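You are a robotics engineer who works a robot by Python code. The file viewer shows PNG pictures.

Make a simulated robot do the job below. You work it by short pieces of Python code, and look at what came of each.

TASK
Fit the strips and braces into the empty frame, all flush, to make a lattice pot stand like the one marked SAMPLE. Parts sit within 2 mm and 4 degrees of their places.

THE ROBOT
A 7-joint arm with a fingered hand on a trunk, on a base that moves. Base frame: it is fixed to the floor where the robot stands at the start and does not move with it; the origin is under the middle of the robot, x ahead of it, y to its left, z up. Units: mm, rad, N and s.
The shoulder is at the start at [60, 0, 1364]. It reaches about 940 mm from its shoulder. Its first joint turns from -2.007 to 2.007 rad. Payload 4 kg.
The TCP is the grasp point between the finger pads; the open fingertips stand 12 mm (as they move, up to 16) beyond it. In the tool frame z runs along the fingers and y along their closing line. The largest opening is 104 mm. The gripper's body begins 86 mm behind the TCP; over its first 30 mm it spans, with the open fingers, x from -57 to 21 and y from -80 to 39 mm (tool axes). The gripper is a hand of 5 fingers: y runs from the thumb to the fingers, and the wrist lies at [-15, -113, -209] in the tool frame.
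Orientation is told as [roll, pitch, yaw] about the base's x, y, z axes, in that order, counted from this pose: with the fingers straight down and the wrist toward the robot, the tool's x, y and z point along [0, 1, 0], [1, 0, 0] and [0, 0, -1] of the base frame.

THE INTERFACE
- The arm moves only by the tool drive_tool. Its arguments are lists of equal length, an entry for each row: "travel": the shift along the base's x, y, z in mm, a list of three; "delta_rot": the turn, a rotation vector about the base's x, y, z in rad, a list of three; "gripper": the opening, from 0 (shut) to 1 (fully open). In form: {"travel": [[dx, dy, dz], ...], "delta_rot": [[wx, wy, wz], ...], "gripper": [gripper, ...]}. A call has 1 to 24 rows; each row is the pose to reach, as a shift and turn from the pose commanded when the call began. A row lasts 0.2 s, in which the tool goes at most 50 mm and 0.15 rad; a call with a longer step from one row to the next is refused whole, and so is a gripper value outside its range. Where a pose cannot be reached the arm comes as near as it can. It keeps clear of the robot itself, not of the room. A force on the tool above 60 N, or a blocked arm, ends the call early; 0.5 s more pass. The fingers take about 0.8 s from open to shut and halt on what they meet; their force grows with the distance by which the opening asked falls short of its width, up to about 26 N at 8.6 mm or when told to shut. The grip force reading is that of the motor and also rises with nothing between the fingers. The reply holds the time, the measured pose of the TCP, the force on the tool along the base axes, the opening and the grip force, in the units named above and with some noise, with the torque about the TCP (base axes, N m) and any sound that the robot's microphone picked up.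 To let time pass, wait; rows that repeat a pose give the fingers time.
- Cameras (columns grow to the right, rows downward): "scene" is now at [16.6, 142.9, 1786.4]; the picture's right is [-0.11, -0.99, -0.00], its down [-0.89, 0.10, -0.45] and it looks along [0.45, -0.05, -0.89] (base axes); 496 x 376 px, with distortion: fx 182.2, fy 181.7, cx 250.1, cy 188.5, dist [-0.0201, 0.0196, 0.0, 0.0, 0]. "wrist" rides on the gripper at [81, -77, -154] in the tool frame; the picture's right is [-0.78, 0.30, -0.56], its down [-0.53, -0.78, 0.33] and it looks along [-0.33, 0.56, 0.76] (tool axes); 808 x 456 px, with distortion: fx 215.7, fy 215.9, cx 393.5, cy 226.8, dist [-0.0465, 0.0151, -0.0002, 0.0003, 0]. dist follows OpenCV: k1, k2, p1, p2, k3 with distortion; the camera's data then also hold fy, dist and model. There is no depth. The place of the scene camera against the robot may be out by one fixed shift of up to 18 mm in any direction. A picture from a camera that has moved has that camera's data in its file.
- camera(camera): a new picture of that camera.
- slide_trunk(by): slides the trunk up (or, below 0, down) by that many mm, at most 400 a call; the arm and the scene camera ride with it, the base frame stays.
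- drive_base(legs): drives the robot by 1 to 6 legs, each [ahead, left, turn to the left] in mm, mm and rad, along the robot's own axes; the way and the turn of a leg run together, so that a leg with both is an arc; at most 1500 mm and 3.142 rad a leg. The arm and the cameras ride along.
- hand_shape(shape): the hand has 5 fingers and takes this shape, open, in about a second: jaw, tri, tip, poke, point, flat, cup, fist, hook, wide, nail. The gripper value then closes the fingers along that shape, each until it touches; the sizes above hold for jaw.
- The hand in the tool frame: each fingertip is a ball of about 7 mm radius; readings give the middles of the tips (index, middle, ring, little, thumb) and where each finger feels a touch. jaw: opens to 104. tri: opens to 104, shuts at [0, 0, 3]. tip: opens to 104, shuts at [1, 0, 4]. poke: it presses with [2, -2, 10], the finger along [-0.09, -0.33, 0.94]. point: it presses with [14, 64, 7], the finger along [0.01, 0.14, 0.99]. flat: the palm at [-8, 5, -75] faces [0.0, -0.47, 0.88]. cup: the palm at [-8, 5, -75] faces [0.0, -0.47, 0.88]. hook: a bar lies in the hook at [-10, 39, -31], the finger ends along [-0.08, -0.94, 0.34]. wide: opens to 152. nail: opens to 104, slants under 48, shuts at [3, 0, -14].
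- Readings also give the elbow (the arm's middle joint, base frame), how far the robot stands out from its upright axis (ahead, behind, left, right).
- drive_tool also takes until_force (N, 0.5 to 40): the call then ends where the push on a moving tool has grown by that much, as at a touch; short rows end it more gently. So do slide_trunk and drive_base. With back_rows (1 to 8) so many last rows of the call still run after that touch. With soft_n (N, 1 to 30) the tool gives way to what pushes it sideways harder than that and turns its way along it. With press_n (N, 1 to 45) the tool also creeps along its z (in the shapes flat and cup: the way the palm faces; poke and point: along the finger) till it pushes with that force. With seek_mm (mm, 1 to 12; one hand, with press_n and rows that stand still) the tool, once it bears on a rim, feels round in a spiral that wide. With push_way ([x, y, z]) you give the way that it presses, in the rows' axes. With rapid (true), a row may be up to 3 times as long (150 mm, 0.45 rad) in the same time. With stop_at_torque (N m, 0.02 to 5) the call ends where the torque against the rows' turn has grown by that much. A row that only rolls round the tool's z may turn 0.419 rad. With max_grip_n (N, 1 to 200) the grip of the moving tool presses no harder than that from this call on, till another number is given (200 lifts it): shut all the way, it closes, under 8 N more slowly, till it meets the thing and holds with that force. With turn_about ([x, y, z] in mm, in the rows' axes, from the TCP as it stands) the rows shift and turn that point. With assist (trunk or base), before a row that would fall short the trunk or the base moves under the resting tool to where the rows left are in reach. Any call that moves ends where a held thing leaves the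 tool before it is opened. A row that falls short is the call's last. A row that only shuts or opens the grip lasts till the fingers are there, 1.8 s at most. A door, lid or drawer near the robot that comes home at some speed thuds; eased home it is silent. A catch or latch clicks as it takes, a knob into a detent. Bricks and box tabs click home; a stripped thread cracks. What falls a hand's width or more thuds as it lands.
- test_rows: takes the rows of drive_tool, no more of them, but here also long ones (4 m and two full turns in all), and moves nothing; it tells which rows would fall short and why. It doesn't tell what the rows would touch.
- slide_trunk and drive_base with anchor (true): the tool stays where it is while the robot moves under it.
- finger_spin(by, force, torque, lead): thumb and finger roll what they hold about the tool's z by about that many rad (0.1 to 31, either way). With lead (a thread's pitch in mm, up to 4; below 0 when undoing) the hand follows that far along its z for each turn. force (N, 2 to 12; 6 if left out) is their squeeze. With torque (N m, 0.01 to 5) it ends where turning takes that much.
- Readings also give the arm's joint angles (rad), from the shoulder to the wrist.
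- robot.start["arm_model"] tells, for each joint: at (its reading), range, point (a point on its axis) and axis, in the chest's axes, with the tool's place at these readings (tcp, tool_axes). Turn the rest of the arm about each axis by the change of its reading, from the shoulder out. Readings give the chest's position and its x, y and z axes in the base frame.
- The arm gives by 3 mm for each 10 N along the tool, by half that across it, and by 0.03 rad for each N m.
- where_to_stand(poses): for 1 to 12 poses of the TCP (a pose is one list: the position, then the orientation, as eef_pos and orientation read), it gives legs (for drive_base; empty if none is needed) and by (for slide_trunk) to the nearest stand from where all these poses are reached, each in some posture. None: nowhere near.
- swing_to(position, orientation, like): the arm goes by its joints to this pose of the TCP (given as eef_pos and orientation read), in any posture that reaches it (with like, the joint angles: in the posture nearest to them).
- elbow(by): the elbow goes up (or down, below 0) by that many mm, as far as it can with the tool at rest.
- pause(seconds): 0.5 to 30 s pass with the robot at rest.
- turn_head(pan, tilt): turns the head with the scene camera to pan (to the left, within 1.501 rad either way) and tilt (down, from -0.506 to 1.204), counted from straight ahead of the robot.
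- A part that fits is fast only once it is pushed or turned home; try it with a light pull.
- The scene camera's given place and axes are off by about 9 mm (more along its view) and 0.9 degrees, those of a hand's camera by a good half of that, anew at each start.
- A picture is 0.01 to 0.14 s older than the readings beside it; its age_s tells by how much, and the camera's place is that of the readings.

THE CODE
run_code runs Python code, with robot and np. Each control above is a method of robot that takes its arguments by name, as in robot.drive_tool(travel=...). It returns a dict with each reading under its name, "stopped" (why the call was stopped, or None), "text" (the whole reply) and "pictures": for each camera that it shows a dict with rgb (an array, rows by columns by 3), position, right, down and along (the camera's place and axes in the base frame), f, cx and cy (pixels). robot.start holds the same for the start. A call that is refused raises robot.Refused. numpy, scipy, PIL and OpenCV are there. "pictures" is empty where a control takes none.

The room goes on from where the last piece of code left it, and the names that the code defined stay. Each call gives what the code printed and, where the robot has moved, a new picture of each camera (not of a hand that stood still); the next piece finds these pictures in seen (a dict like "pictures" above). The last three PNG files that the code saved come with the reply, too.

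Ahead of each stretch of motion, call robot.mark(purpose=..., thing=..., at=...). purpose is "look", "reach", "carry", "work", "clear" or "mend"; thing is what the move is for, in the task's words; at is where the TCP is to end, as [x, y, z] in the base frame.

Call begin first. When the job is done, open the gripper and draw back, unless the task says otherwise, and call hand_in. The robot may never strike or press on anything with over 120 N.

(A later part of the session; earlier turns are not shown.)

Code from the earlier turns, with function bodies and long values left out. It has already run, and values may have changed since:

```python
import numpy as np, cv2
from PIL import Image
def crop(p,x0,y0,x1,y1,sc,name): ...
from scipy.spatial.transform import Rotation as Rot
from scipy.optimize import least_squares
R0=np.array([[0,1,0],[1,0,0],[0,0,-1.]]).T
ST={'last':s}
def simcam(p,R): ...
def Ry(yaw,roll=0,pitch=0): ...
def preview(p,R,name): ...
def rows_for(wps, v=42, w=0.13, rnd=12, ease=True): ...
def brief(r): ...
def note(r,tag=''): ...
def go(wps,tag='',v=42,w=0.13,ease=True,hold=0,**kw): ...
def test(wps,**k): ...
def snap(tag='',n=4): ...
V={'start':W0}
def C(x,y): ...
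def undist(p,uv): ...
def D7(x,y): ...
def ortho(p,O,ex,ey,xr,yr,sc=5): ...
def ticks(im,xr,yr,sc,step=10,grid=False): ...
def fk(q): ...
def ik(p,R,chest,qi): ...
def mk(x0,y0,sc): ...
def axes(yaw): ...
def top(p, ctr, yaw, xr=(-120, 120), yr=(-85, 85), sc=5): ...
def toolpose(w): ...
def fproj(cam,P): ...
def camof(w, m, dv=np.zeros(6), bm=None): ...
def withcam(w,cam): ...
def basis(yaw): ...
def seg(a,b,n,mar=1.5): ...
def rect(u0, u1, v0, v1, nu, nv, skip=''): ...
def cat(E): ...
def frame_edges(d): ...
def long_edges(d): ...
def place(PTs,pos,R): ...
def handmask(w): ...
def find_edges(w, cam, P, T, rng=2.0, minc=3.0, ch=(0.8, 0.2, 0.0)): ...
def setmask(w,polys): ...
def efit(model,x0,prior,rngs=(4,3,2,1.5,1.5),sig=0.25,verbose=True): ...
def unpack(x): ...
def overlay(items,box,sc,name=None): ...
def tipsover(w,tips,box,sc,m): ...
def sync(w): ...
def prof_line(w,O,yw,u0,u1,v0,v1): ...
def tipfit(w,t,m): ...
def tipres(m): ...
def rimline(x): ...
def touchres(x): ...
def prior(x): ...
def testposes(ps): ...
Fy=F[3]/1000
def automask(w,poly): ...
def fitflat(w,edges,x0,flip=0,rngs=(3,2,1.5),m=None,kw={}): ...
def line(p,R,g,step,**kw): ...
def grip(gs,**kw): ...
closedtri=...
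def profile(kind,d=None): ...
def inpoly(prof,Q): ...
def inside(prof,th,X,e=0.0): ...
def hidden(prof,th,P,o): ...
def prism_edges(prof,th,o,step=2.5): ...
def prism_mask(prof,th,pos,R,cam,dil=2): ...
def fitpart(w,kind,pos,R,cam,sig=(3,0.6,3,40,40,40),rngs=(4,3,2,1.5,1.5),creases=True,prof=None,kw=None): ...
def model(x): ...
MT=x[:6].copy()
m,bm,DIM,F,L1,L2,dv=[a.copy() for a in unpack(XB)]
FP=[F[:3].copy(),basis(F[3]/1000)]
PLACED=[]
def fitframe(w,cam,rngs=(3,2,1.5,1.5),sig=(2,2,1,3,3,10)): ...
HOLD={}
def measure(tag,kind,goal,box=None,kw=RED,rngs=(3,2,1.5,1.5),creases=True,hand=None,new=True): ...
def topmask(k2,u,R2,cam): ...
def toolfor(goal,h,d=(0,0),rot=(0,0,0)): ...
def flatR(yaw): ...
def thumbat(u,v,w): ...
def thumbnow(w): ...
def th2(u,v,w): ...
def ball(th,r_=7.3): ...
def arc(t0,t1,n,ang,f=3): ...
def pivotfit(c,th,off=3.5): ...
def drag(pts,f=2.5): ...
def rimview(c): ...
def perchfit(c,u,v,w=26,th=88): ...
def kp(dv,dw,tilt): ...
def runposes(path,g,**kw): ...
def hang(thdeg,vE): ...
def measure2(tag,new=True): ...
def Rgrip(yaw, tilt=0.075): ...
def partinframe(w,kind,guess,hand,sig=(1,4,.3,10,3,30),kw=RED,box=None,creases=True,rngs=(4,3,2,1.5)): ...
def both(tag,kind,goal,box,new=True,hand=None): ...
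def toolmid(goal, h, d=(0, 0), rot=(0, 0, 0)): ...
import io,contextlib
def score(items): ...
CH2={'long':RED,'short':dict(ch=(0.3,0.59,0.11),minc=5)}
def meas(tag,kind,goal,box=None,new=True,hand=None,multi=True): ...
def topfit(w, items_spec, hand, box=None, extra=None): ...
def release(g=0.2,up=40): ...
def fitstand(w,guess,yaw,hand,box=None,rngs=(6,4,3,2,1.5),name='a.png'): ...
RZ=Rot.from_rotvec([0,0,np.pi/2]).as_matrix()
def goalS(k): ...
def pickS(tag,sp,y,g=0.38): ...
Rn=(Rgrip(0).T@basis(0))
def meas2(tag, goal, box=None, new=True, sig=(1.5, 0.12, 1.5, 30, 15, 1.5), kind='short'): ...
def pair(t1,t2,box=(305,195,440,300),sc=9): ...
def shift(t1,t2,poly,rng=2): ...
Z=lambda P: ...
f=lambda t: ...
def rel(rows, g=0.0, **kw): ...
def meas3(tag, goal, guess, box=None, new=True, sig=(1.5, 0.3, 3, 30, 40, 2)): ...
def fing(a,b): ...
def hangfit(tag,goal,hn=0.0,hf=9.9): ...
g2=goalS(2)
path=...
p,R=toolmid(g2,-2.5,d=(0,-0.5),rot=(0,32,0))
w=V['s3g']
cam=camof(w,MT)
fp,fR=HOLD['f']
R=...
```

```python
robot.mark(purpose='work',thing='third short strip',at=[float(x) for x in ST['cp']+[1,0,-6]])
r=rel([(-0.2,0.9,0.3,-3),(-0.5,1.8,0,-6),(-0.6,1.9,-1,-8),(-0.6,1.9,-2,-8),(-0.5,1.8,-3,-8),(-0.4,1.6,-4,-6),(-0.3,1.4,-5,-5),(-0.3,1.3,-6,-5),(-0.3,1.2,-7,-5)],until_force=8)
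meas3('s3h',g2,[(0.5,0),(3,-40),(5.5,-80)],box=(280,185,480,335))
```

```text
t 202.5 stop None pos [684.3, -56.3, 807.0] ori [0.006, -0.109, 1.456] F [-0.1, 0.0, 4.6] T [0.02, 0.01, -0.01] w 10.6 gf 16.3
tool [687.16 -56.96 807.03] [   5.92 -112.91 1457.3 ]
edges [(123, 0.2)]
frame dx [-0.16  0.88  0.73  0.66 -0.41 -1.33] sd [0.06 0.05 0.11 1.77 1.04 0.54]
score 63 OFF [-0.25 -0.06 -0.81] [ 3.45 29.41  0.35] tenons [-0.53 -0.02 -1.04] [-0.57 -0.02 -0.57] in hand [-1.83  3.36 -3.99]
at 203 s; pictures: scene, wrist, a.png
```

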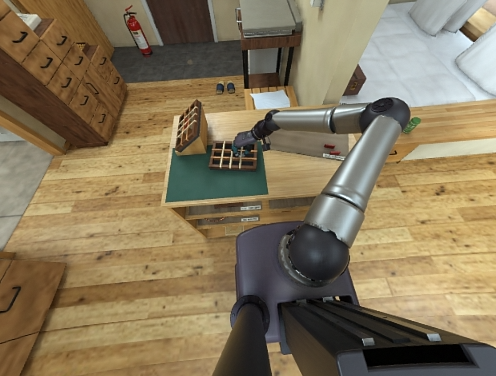

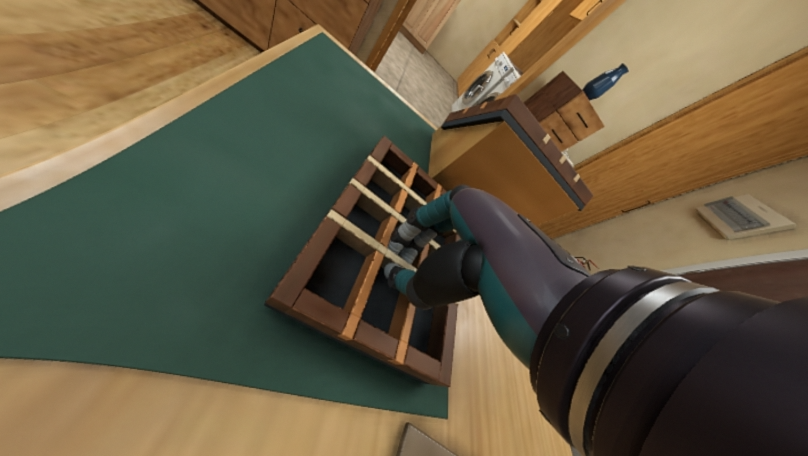

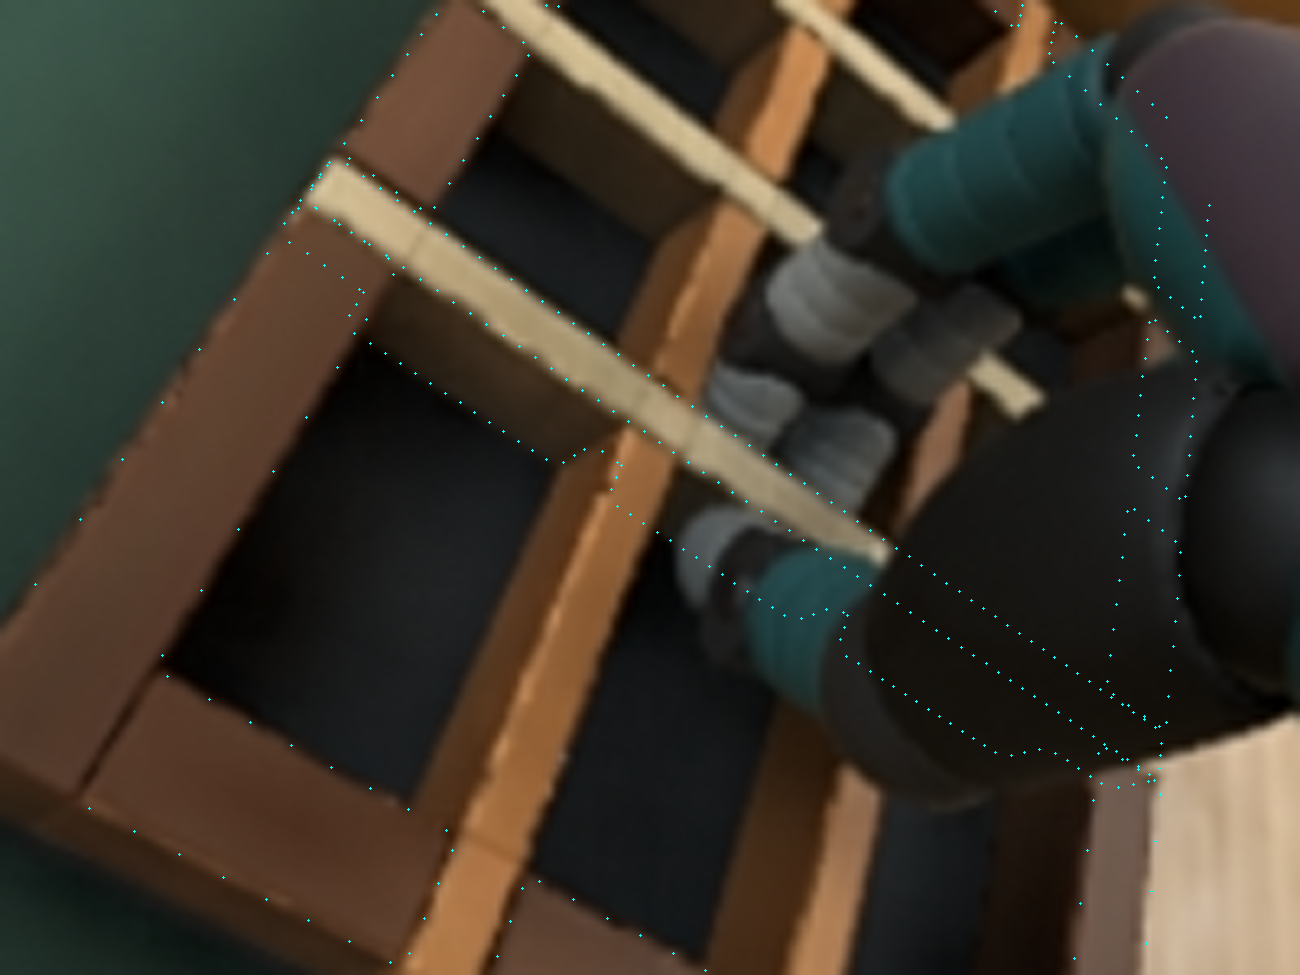

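```python
PLACED.append(('short',g2[0],RZ))
def zoom(t,box,sc,g=1.4):
    x0,y0,x1,y1=box
    return np.clip(cv2.resize(np.asarray(V[t]['rgb'],np.float32)[y0:y1,x0:x1],None,fx=sc,fy=sc,interpolation=cv2.INTER_CUBIC)*g,0,255).astype(np.uint8)
Image.fromarray(zoom('s2b',(320,295,425,420),9)).save('a.png')
Image.fromarray(zoom('s2a',(305,300,400,412),10)).save('b.png')
Image.fromarray(np.vstack([zoom('s3a',(270,392,365,446),12),zoom('s3b',(286,410,381,456),12)])).save('c.png')
```

```text
at 203 s; pictures: a.png, b.png, c.png
```

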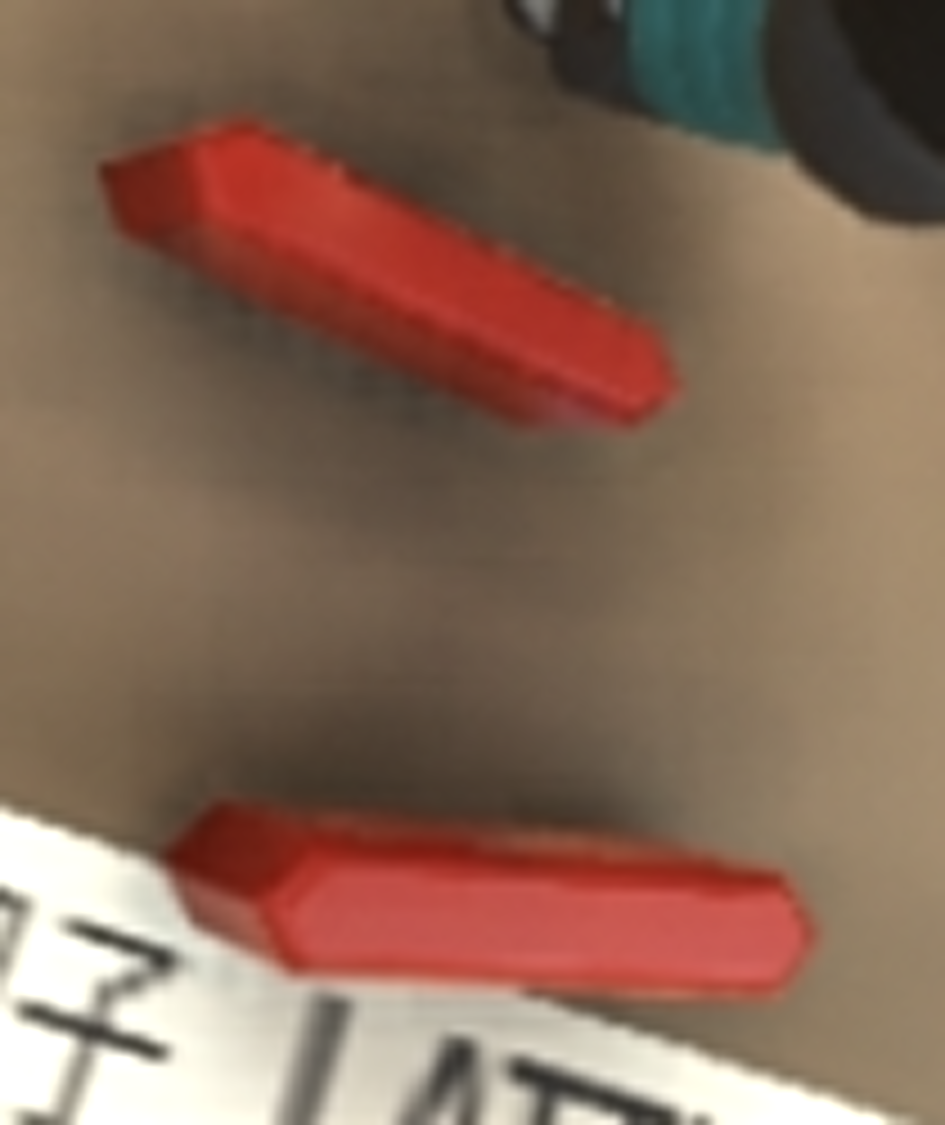

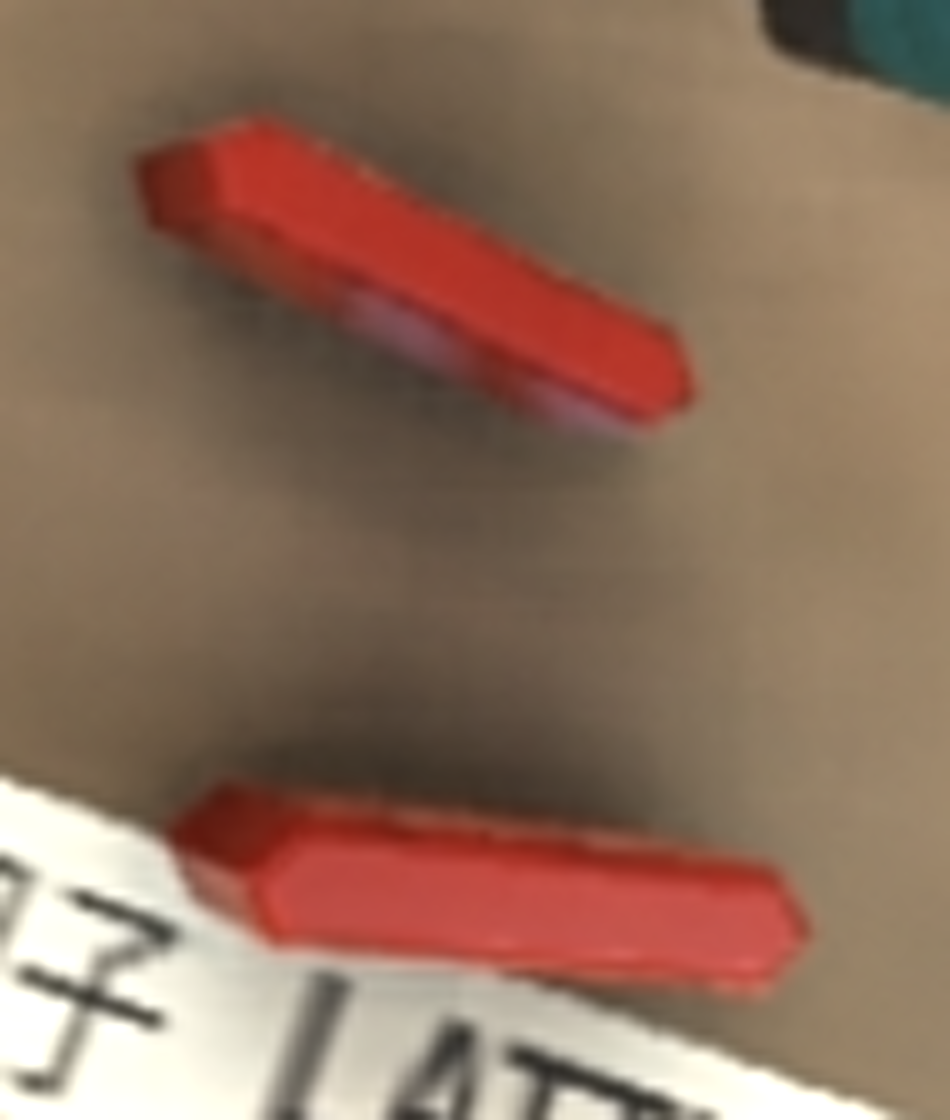

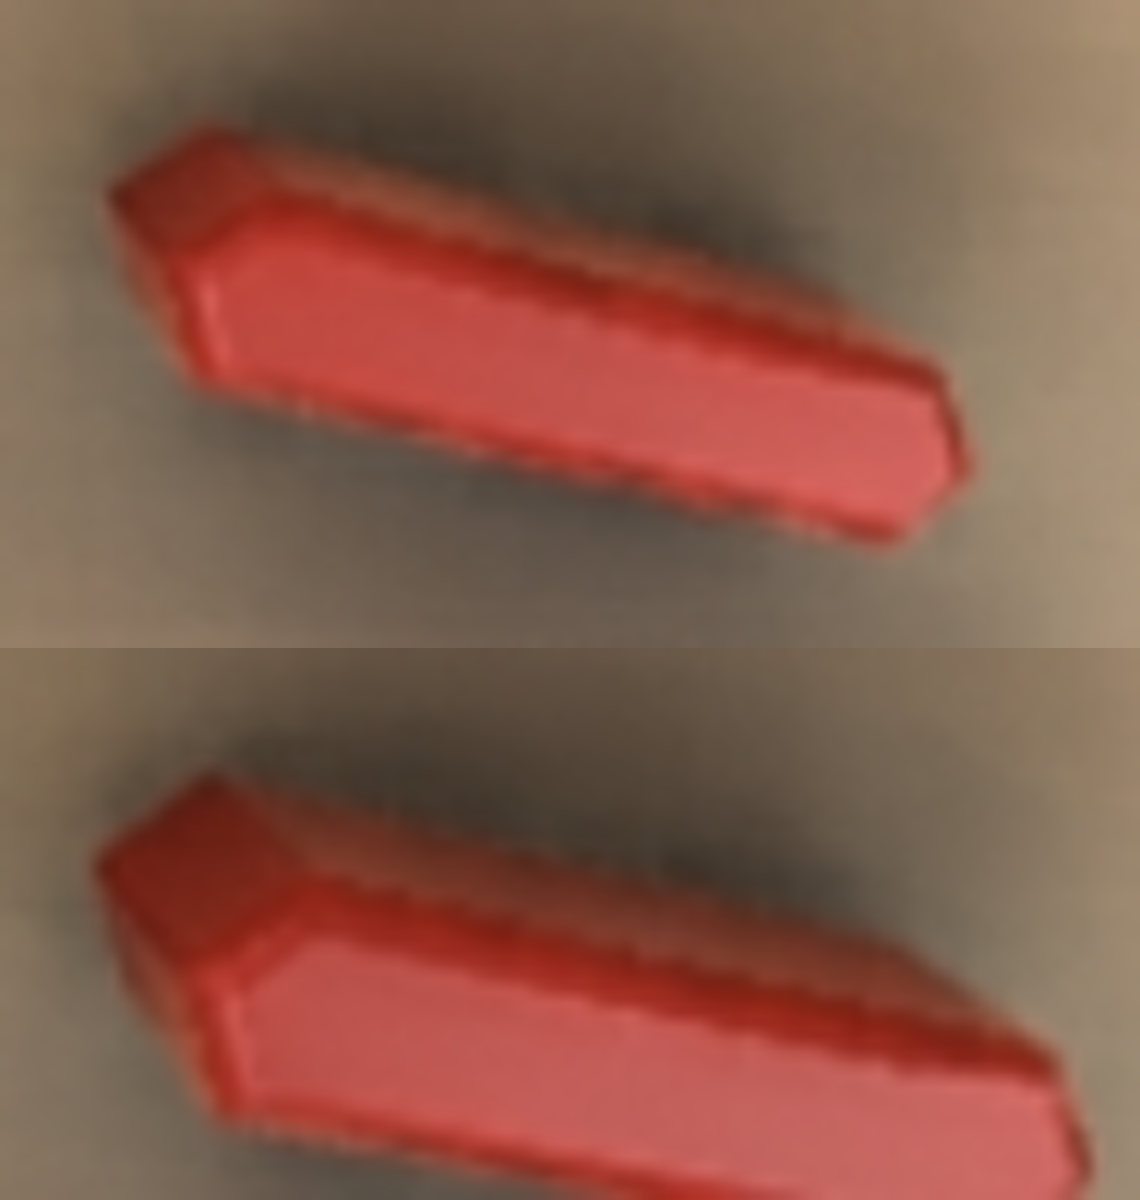

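```python
from scipy.spatial import ConvexHull
def bverts(d):
    L,th,H,c,cb,tp=d; out=[]
    for z,i in((0,c),(-c,0),(-H+cb,0),(-H,cb)):
        h=th/2-i; a=L/2-i*np.hypot(tp,th/2)/(th/2); s=a-tp*h/(th/2)
        out+=[(a,0,z),(s,h,z),(-s,h,z),(-a,0,z),(-s,-h,z),(s,-h,z)]
    return np.array(out)
def bhull(d,pos,R,cam,step=1.6,mar=0.9):
    P=bverts(d)@R.T+pos; X=(P-cam[0])@cam[1]; hv=ConvexHull(X[:,:2]/X[:,2:]).vertices[::-1]; out=[]
    for i,j in zip(hv,np.roll(hv,-1)):
        Lp=np.linalg.norm(np.diff(fproj(cam,P[[i,j]]),axis=0))
        if Lp<2.2: continue
        n=max(1,int((Lp-2*mar)/step)); 
        for f in (np.linspace(mar*1.3/Lp,1-mar*1.3/Lp,n) if n>1 else [0.5]): out.append((i,j,f))
    return np.array(out)
def bpts(d,pos,R,hl):
    P=bverts(d)@R.T+pos; A,B=P[hl[:,0].astype(int)],P[hl[:,1].astype(int)]; T=B-A
    return A+hl[:,2:]*T,T/np.linalg.norm(T,axis=1)[:,None]
def ray(cam,uv,z):
    f=least_squares(lambda x:fproj(cam,np.array([[x[0],x[1],z]]))[0]-uv,cam[0][:2]+cam[1][:2,2]*100); return np.r_[f.x,z]
cam=camof(V['s2b'],MT)
for a,b in(((320+195/9,295+150/9),(320+678/9,295+385/9)),((320+268/9,295+915/9),(320+815/9,295+935/9))):
    A,B=ray(cam,a,805),ray(cam,b,805); d=B-A; print((A+B)/2,np.linalg.norm(d),np.arctan2(d[0],-d[1]))
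BK=dict(ch=(1.0,-1.0,0.0),minc=4)
```

```text
[ 698.15 -487.95  805.  ] 48.195842535213295 -0.30214189959171117
[ 654.15 -501.17  805.  ] 48.41763141843974 -0.10155471915170458
at 203 s; pictures: none, as the robot has not moved
```

```python
views=[('s2a',0),('s2a',1),('s2b',0),('s2b',1),('s3a',0),('s3b',0)]
tags=['s2a','s2b','s3a','s3b']
for t in tags: V[t]['mask']=None
x=np.r_[49.5,7.5,19.5,0.8,0.8,3.8, 698.1,-488,-302, 654.1,-501.2,-101, 807.0, np.zeros(3*4)]
def bp(x,k): return np.r_[x[6+3*k:8+3*k],x[12]],basis(x[8+3*k]/1000)
def cm(x,t): 
    i=tags.index(t); return camof(V[t],MT,np.r_[x[13+3*i:16+3*i],0,0,0])
def prior(x): return np.r_[(x[3]-0.9)/0.3,(x[4]-0.9)/0.5,(x[5]-x[1]/2)/0.3,(x[12]-x[2]-787.6)/0.4,x[13:]/0.5]
for rg in(4,3,2,1.5,1.5):
    hl=[bhull(x[:6],*bp(x,k),cm(x,t)) for t,k in views]
    mod=lambda x:[(V[t],cm(x,t),*bpts(x[:6],*bp(x,k),h),BK) for (t,k),h in zip(views,hl)]
    x,sd,obs=efit(mod,x,prior,rngs=(rg,),verbose=rg==1.5)
print(x[:13]);print(sd[:13]); print(x[13:])
its=mod(x); ims=[overlay(its[2:4],(320,295,425,420),8),overlay(its[4:5],(270,392,365,446),11)]
Image.fromarray(ims[0]).save('a.png'); Image.fromarray(ims[1]).save('b.png')
```

```text
edges [(69, 0.1), (77, 0.1), (81, 0.1), (84, 0.1), (94, 0.1), (75, 0.1)]
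edges [(69, 0.1), (78, 0.13), (81, 0.1), (84, 0.1), (94, 0.11), (75, 0.11)]
[  49.08    7.78   19.41    0.9     0.86    3.92  697.72 -486.41 -314.49  654.47 -499.72 -123.31  806.98]
[0.24 0.04 0.55 0.3  0.47 0.1  0.26 0.36 0.75 0.33 0.4  1.07 0.62]
[ 0.47  0.19  0.76 -0.36  0.24  0.28  0.7  -0.53 -0.96 -0.81  0.1  -0.04]
at 203 s; pictures: a.png, b.png
```

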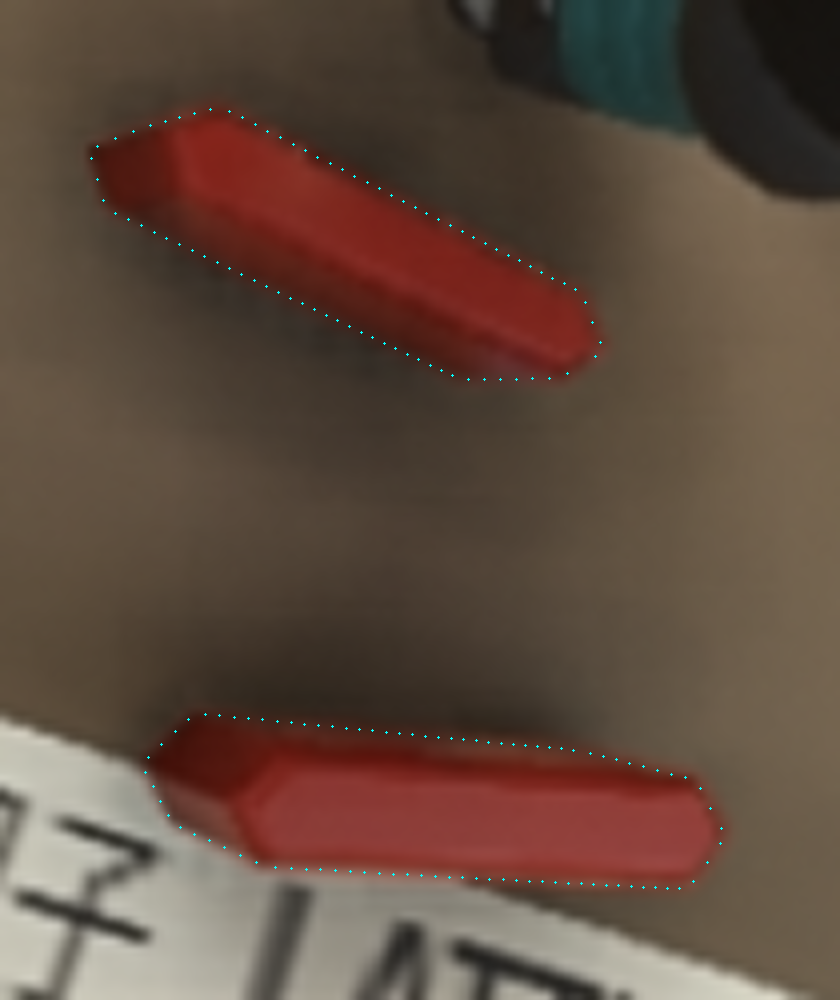

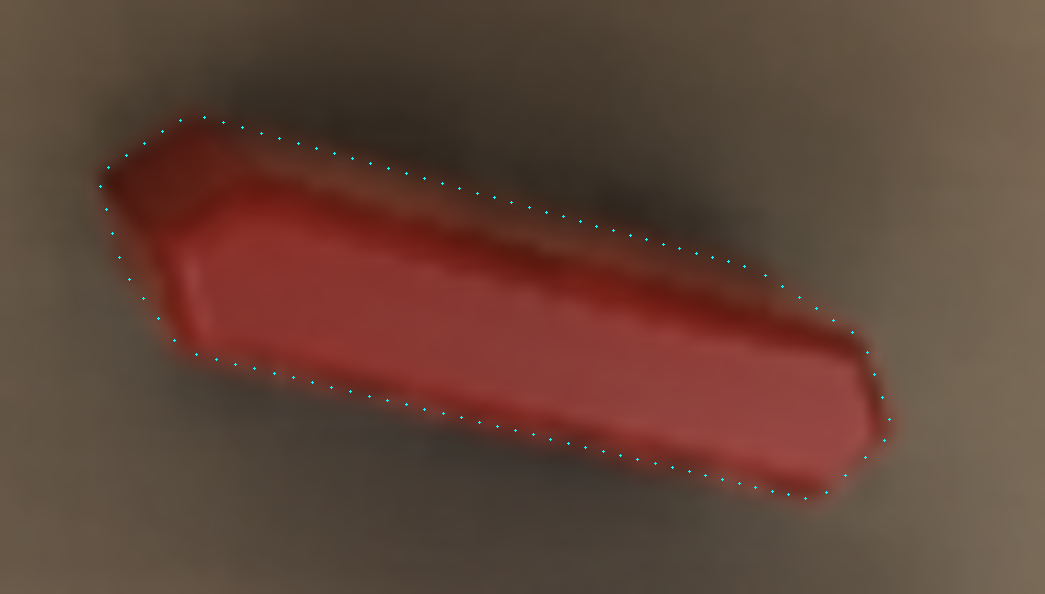

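```python
BD=x[:6].copy(); BR=[(bp(x,k)[0].copy(),x[8+3*k]/1000) for k in(0,1)]
robot.mark(purpose='clear',thing='third short strip',at=[float(v) for v in ST['cp']+[0,0,45]])
r=release(0.2,45)
robot.mark(purpose='reach',thing='first brace',at=[float(v) for v in BR[1][0]])
r=robot.hand_shape(shape='tip'); ST['g']=1.0; print(r['text'][:900])
c=snap('relS3'); sync(c)
cellL=np.array([DIM[4]+0.5*DIM[3],0,0]); cellR=np.array([DIM[4]+1.5*DIM[3],0,0])
PL=FP[0]+FP[1]@cellL; PR=FP[0]+FP[1]@cellR
t=testposes([(BR[1][0]+[0,0,24],Rgrip(BR[1][1])),(BR[1][0],Rgrip(BR[1][1])),(PL+[0,0,40],Rgrip(Fy+np.pi/4)),(PL,Rgrip(Fy+np.pi/4)),(BR[0][0]+[0,0,24],Rgrip(BR[0][1])),(BR[0][0],Rgrip(BR[0][1])),(PR+[0,0,40],Rgrip(Fy-np.pi/4)),(PR,Rgrip(Fy-np.pi/4))])
```

```text
t 205.3 stop None pos [686.1, -56.6, 850.9] ori [0.006, -0.109, 1.458] F [-1.4, 0.3, 0.0] T [0.0, -0.04, 0.01] w 21.1 gf 0.1
time_s: 206.2
eef_pos: [686.2, -56.7, 851.0]
orientation: [0.006, -0.109, 1.456]
wrist_force: [0.0, 0.0, -0.6]
ft_torque: [0.04, 0.0, 0.02]
gripper_width: 92.1
grip_force: 0.0
shape: tip
fingertips: [[1.5, 56.7, 2.8], [-8.9, -5.4, -43.4], [-24.2, -7.2, -55.7], [-36.5, -7.6, -62.2], [0.1, -59.3, 1.9]]
joint angles: [0.677, 1.29, 1.075, 1.592, -0.435, 0.641, -1.264]
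elbow: [455.5, -408.1, 1208.1]
trunk travel left (down, up): [-692.0, 298.0]
robot x, y, heading: [137.2, -197.9, 0.001]
stands out: [610.0, 276.0, 276.0, 295.0]
chest position: [142.9, -196.7, 1113.0]
chest axes: [[1.0, -0.0033, -0.0018], [0.0033, 1.0, -0.0001], [0.0018, 0.0001, 1.0]]
head pan, tilt: [-0.112, 1.105]
tool [687.51 -55.79 850.83] [   5.26 -111.26 1457.58]
every row is in reach
fingertips at the last pose, as now bent (base frame): [[724.0, -81.0, 813.0], [678.0, -34.0, 857.0], [663.0, -40.0, 866.0], [652.0, -46.0, 872.0], [654.0, 14.0, 806.0]]
at 207 s; pictures: scene, wrist
```

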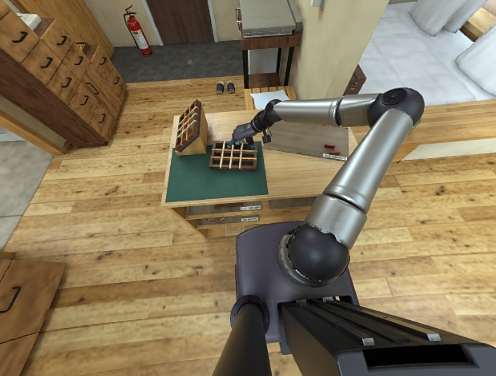

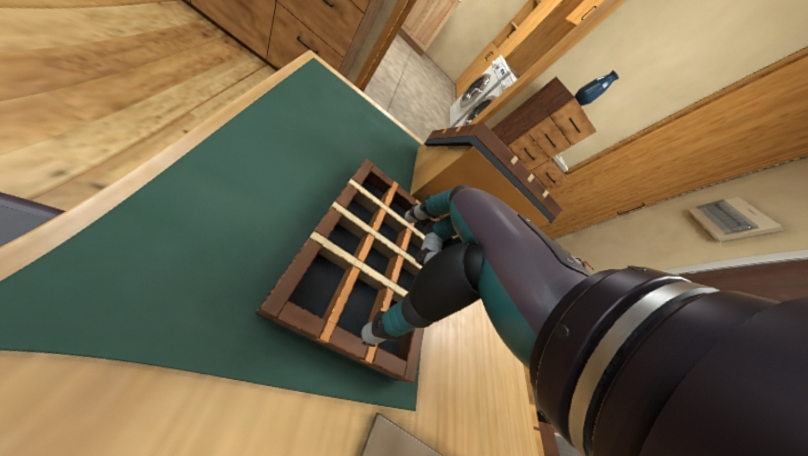

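```python
b1,yb1=BR[1]
hov=b1+[0,0,24]
wps=[(np.array([680,-150,875.]),Rgrip(1.0),0.55),(hov+[3,40,32],Rgrip(yb1),0.24),(hov+[0,0,10],Rgrip(yb1),0.24,20),(hov,Rgrip(yb1),0.24,8)]
print(len(rows_for(wps,45,0.14)['travel'])); t=test(wps,v=45,w=0.14)
if 'every row' in t['text']:
    r=go(wps,v=45,w=0.14); print(r['fingertips'])
    c=snap('b1a'); sync(c)
    Image.fromarray(zoom('b1a',(320,180,490,330),7,1.3)).save('a.png')
```

```text
17
every row is in reach
fingertips at the last pose, as now bent (base frame): [[710.0, -508.0, 833.0], [644.0, -509.0, 877.0], [638.0, -525.0, 886.0], [635.0, -536.0, 892.0], [593.0, -494.0, 825.0]]
t 213.0 stop None pos [652.0, -500.7, 829.8] ori [0.004, -0.072, -0.115] F [0.3, 0.2, 0.0] T [-0.01, -0.01, 0.01] w 25.5 gf 0.0
[[-0.4, 19.2, 4.1], [-9.0, -3.9, -47.1], [-24.6, -6.8, -54.3], [-37.1, -8.0, -60.7], [-0.1, -21.1, 3.0]]
tool [ 652.49 -500.43  829.92] [   5.12  -72.33 -112.57]
at 213 s; pictures: scene, wrist, a.png
```

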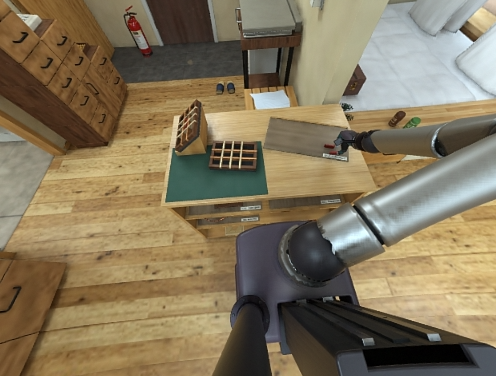

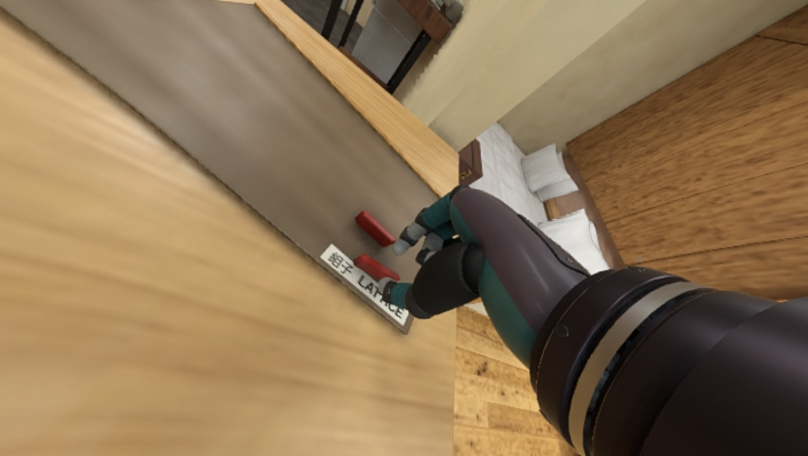

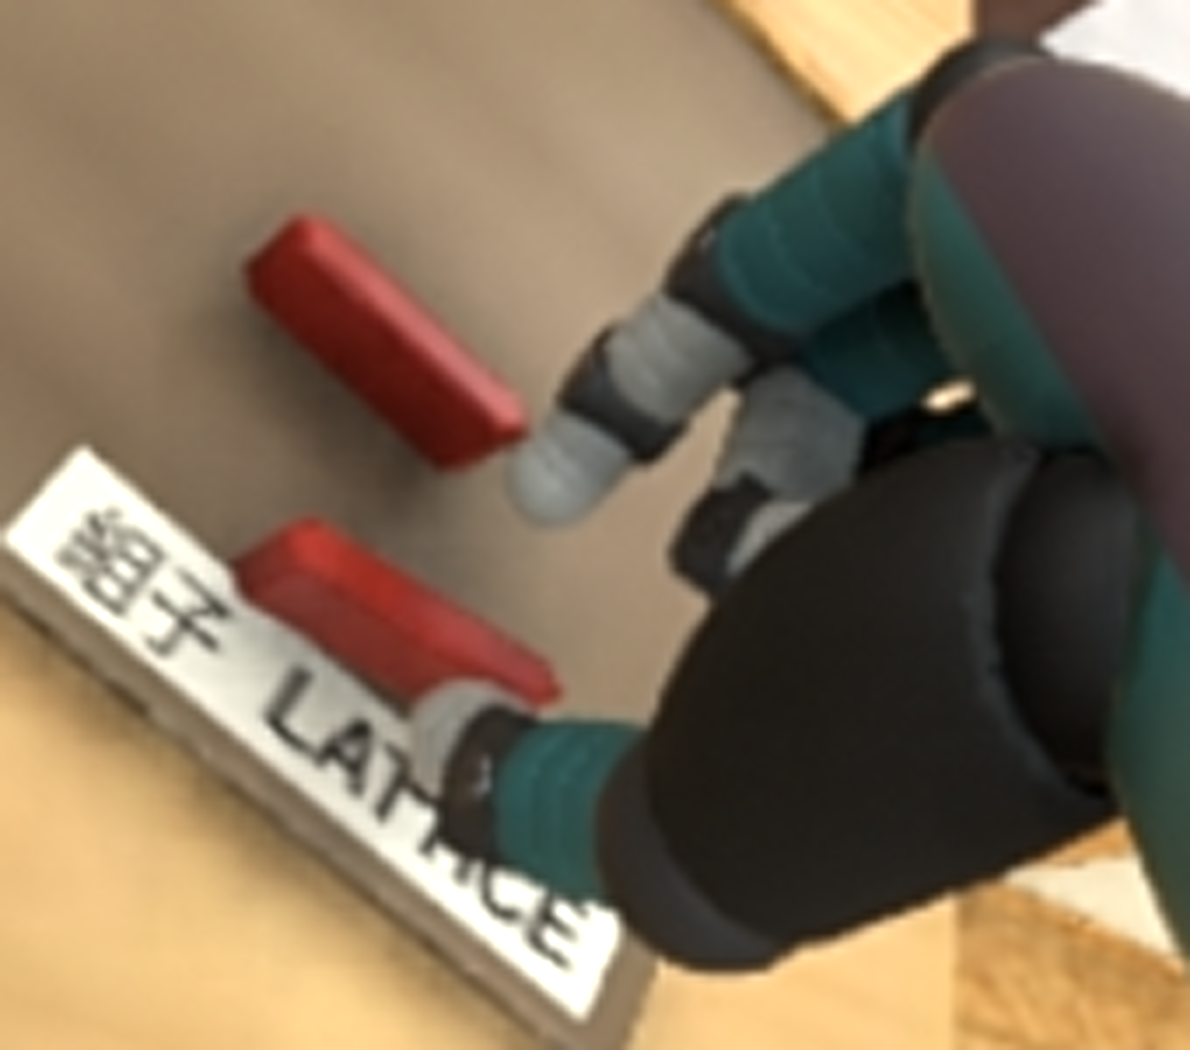

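```python
def Z7(P,o=(320,180),s=7): return [(o[0]+a/s,o[1]+b/s) for a,b in P]
def automask(w):
    # everything grey, teal or black near the fingers is hand: used only to drop edge points
    return None
hand_b1a=[Z7([(400,720),(440,670),(500,675),(545,712),(640,715),(700,590),(660,560),(500,520),(505,450),(560,390),(700,200),(1190,0),(1190,1050),(700,1000),(420,830)])]
def fitbrace(w,pos,R,hand,sig=(4,4,0.5,5,5,60),rngs=(4,3,2,1.5),cam=None,kw=BK):
    if hand is not None: setmask(w,hand)
    cam=cam or camof(w,MT); sig=np.array(sig,float); x=np.zeros(6)
    ps=lambda x:(pos+R@x[:3],R@Rot.from_rotvec(x[3:]/1000).as_matrix())
    for rg in rngs:
        hl=bhull(BD,*ps(x),cam,step=1.2); mod=lambda x:[(w,cam,*bpts(BD,*ps(x),hl),kw)]
        x,sd,obs=efit(mod,x,lambda x:x/sig,rngs=(rg,),verbose=False)
    it=mod(x); print('brace dx',x,'sd',sd,'score %.0f of %d'%(score(it),len(hl))); return (*ps(x),it)
yawof=lambda R:np.arctan2(R[0,0],-R[1,0])
pb,Rb,it=fitbrace(c,b1,basis(yb1),hand_b1a); print(pb,yawof(Rb))
pb0,Rb0,it0=fitbrace(c,BR[0][0],basis(BR[0][1]),hand_b1a); print(pb0,yawof(Rb0))
overlay(it+it0,(335,200,425,295),11,'a.png')
```

```text
brace dx [ -1.     1.18  -0.3    6.73  -2.74 -14.03] sd [0.17 0.24 0.41 4.11 4.72 4.24] score 63 of 81
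[ 655.76 -498.88  806.69] -0.13734450850363464
brace dx [-1.03  1.38 -0.72  1.79  0.6   2.44] sd [0.11 0.32 0.37 4.43 4.66 5.08] score 73 of 78
[ 699.36 -485.85  806.26] -0.31204977739297923
at 213 s; pictures: a.png
```

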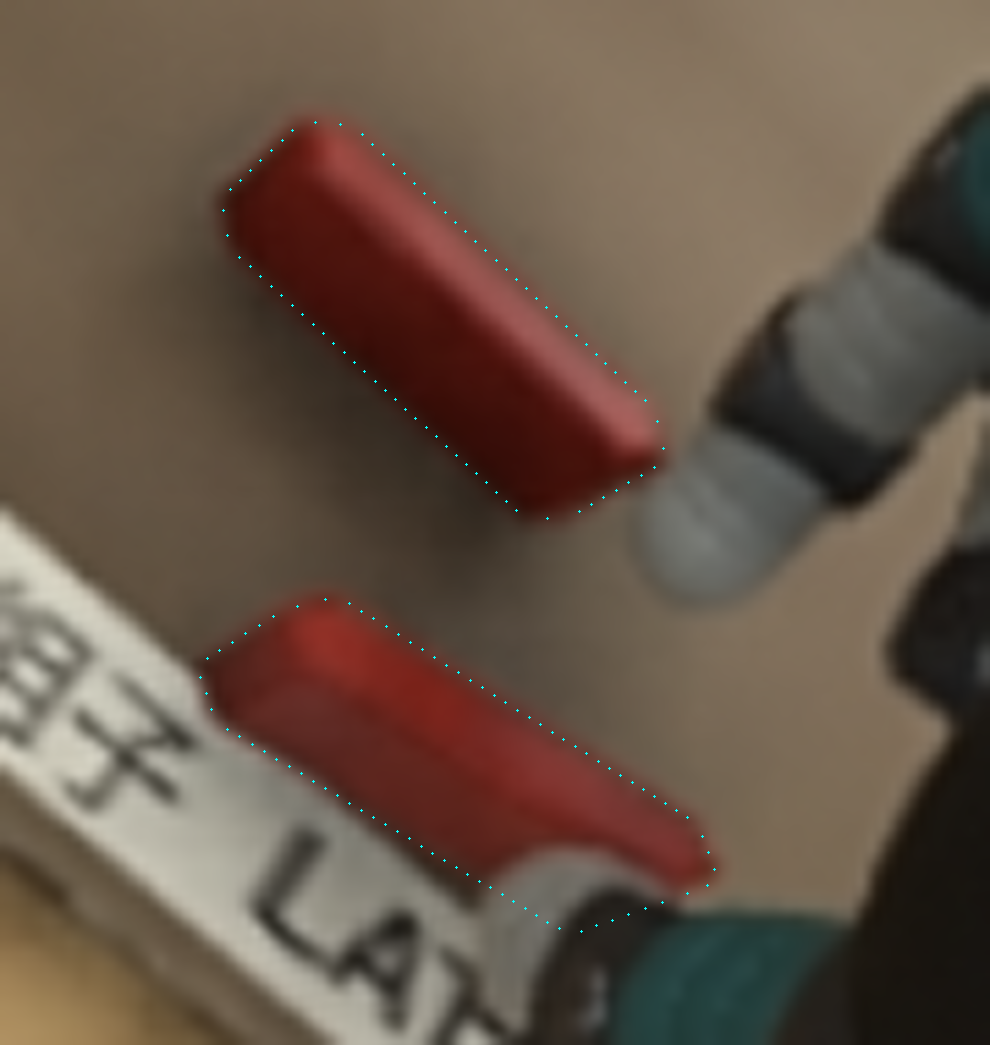

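```python
yb=-0.131
gp=np.r_[pb[:2],805.6]+basis(yb)@[0.2,-0.6,0]
r=line(gp,Rgrip(yb),0.22,3.0,first=3,until_force=2.5)
c=snap('b1b'); sync(c); print('wanted',gp,r.get('touch'),r['fingertips'])
hand_b=[Z7([(405,720),(440,660),(500,660),(545,700),(640,705),(700,590),(660,560),(495,535),(500,450),(560,390),(700,200),(1190,0),(1190,1050),(700,1000),(420,830)])]
pb,Rb,it=fitbrace(c,pb,basis(yb),hand_b,rngs=(3,2,1.5),sig=(4,4,0.3,5,5,30)); a,b=toolpose(c); print(pb,yawof(Rb),'in tool',b.T@(pb-a))
overlay(it,(345,205,440,300),11,'a.png')
```

```text
t 215.3 stop None pos [653.4, -499.1, 805.7] ori [-0.001, -0.078, -0.135] F [-0.9, 0.0, 1.2] T [-0.01, -0.03, -0.03] w 23.5 gf 0.1
tool [ 653.13 -499.58  805.66] [  -2.46  -77.11 -137.25]
wanted [ 655.14 -499.    805.6 ] None [[-0.3, 18.0, 4.2], [-9.0, -3.9, -47.1], [-24.6, -6.8, -54.3], [-35.8, -8.8, -62.2], [-0.2, -18.6, 2.4]]
brace dx [ 0.45 -1.33 -0.3   9.74 -2.27 -9.73] sd [0.15 0.18 0.27 4.22 4.6  4.02] score 58 of 88
[ 654.38 -499.15  806.39] -0.14074568843944868 in tool [ 0.59  1.23 -0.64]
at 215 s; pictures: scene, wrist, a.png
```

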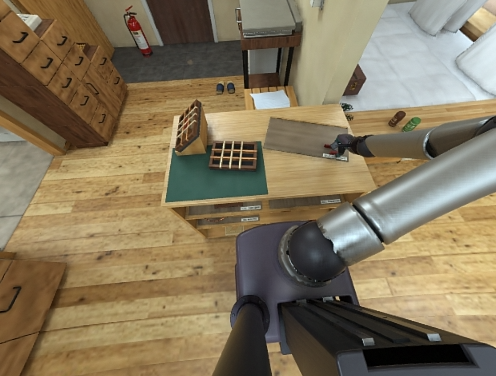

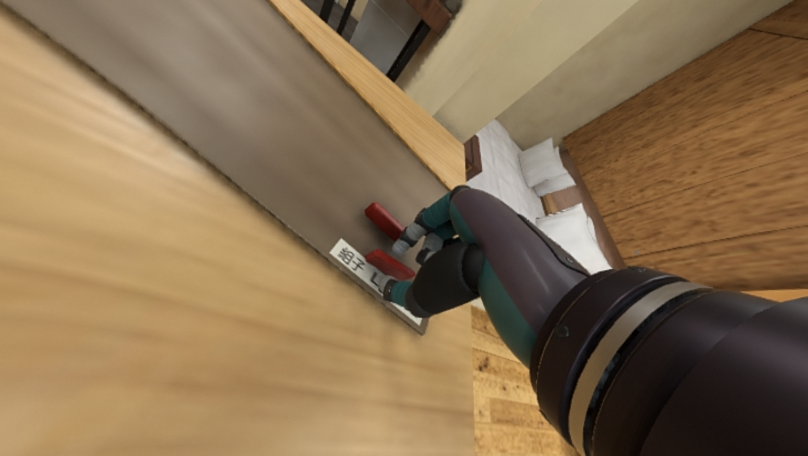

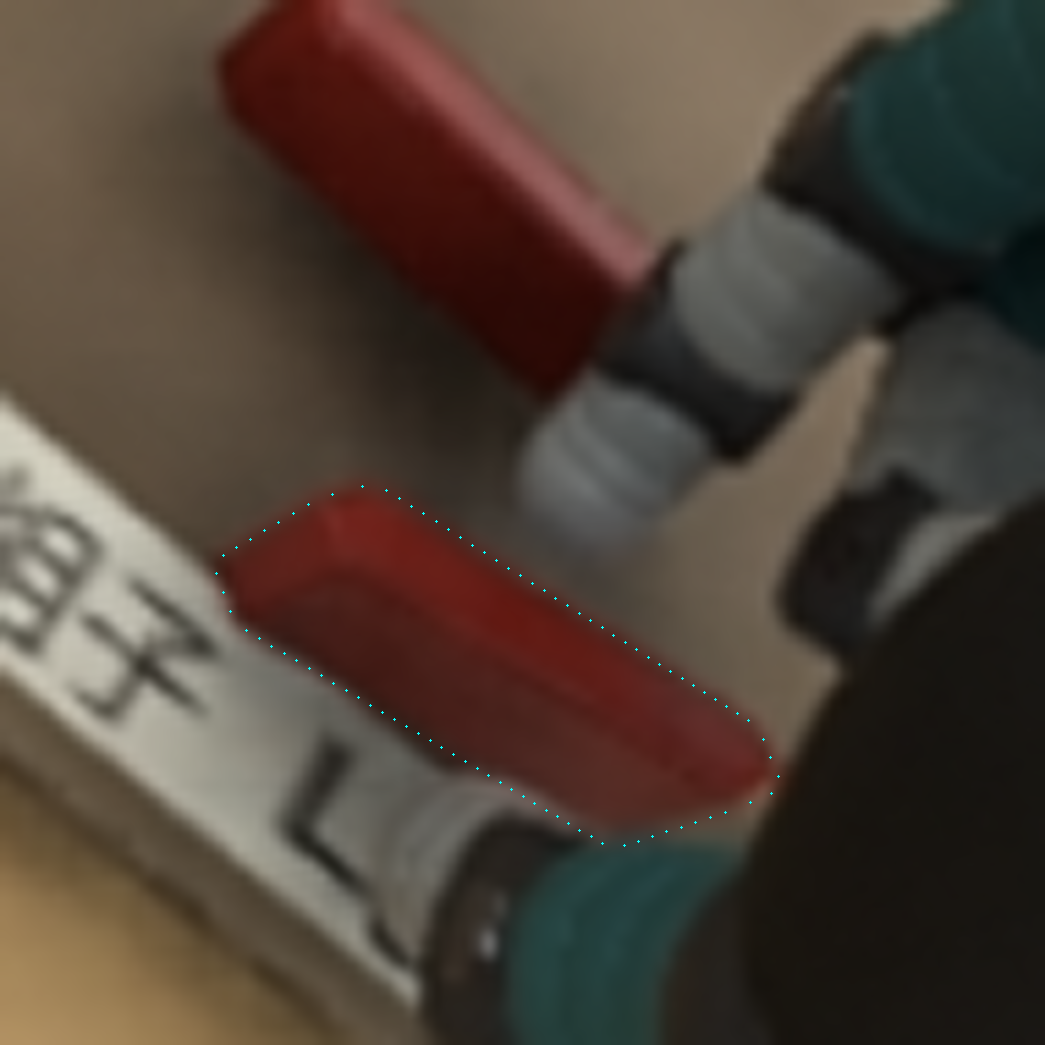

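```python
d=basis(yb)@[-0.3,0.5,-0.8]
r=runposes([(ST['cp']+d,ST['cR'])]*4,[0.17,0.125,0.08,0.0],max_grip_n=12); print(r.get('touch'),r['fingertips'])
c=snap('b1c'); sync(c)
Image.fromarray(zoom('b1c',(345,205,440,300),11,1.3)).save('b.png')
```

```text
t 217.1 stop None pos [654.9, -499.7, 803.1] ori [-0.001, -0.078, -0.135] F [0.7, 0.7, 0.1] T [-0.01, 0.0, 0.01] w 12.5 gf 11.7
[[1.5, 4.0, 2.1], None, None, None, [0.7, -3.7, 1.9]] [[0.9, 8.3, 2.0], [-9.1, -3.1, -58.8], [-25.0, -5.3, -63.7], [-37.5, -6.2, -69.2], [-0.1, -8.9, 0.8]]
tool [ 655.6  -500.13  804.36] [  -2.84  -76.81 -135.99]
at 217 s; pictures: scene, wrist, b.png
```

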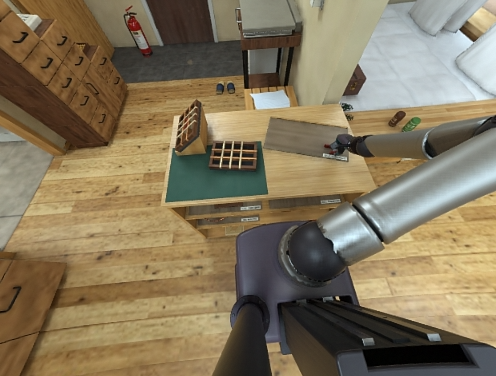

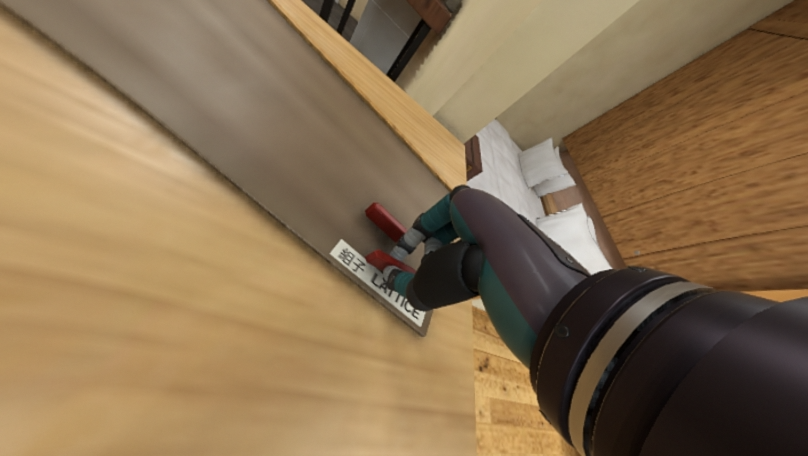

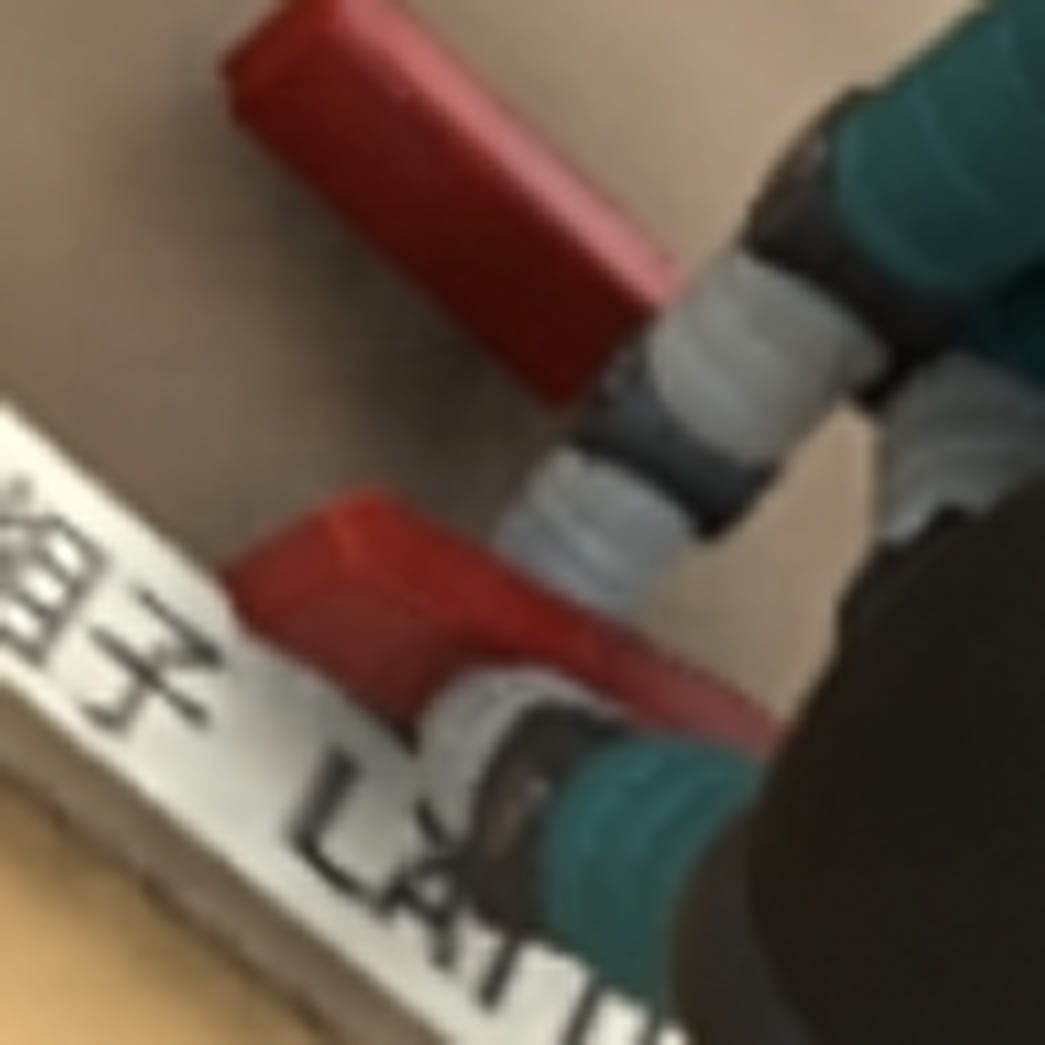

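```python
Z11=lambda P:Z7(P,(345,205),11)
closedtip=[Z11([(395,760),(410,705),(455,660),(530,650),(600,680),(660,720),(750,740),(790,690),(830,590),(870,440),(1045,300),(3000,300),(3000,3000),(700,1100),(440,900)]),
           Z11([(480,530),(540,440),(600,370),(760,150),(1400,-300),(1400,400),(850,420),(700,560),(640,625),(600,625)])]
pbh,Rbh,it=fitbrace(c,pb,Rb,closedtip,rngs=(3,2,1.5),sig=(2,2,0.25,40,4,80)); a,b=toolpose(c)
HOLD.update(p=b.T@(pbh-a),R=b.T@Rbh); HP=dict(p=HOLD['p'].copy(),R=HOLD['R'].copy())
print('in hand',HOLD['p'],1000*Rot.from_matrix(Rn.T@HOLD['R']).as_rotvec())
overlay(it,(345,205,440,300),11,'a.png')
Rz=lambda t:Rot.from_rotvec([0,0,t]).as_matrix()
gL=(cellL+[-0.1,-0.2,0],Rz(np.pi/4)); gR=(cellR+[-0.1,-0.2,0],Rz(-np.pi/4))
HOLD['f']=(FP[0]+FP[1]@[-0.5,0,0.2],FP[1])
pT,RT=toolfor(gL,27); print(pT,1000*Rot.from_matrix(RT@R0.T).as_euler('xyz'))
p0=ST['cp'].copy(); R_0=ST['cR']
wps=[(p0+[0,0,32],R_0,0.0,12),(np.array([670,-280,872.]),Rgrip(0.2),0.0),(pT+[0,-3,18],RT,0.0),(pT,RT,0.0,9)]
t=test(wps,v=42,w=0.13); print(len(rows_for(wps,42,0.13)['travel']))
```

```text
brace dx [ 0.21  2.3  -0.01 16.18 -2.04 55.61] sd [0.14 0.18 0.25 7.56 3.89 4.3 ] score 48 of 88
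in hand [ 0.58  1.12 -1.96] [24.12 -1.71 51.06]
[698.31   9.88 836.61] [  1.1  -50.84 574.31]
every row is in reach
fingertips at the last pose, as now bent (base frame): [[704.0, 16.0, 836.0], [698.0, 0.0, 895.0], [704.0, -16.0, 901.0], [710.0, -26.0, 907.0], [690.0, 6.0, 836.0]]
19
at 217 s; pictures: scene, wrist, a.png
```

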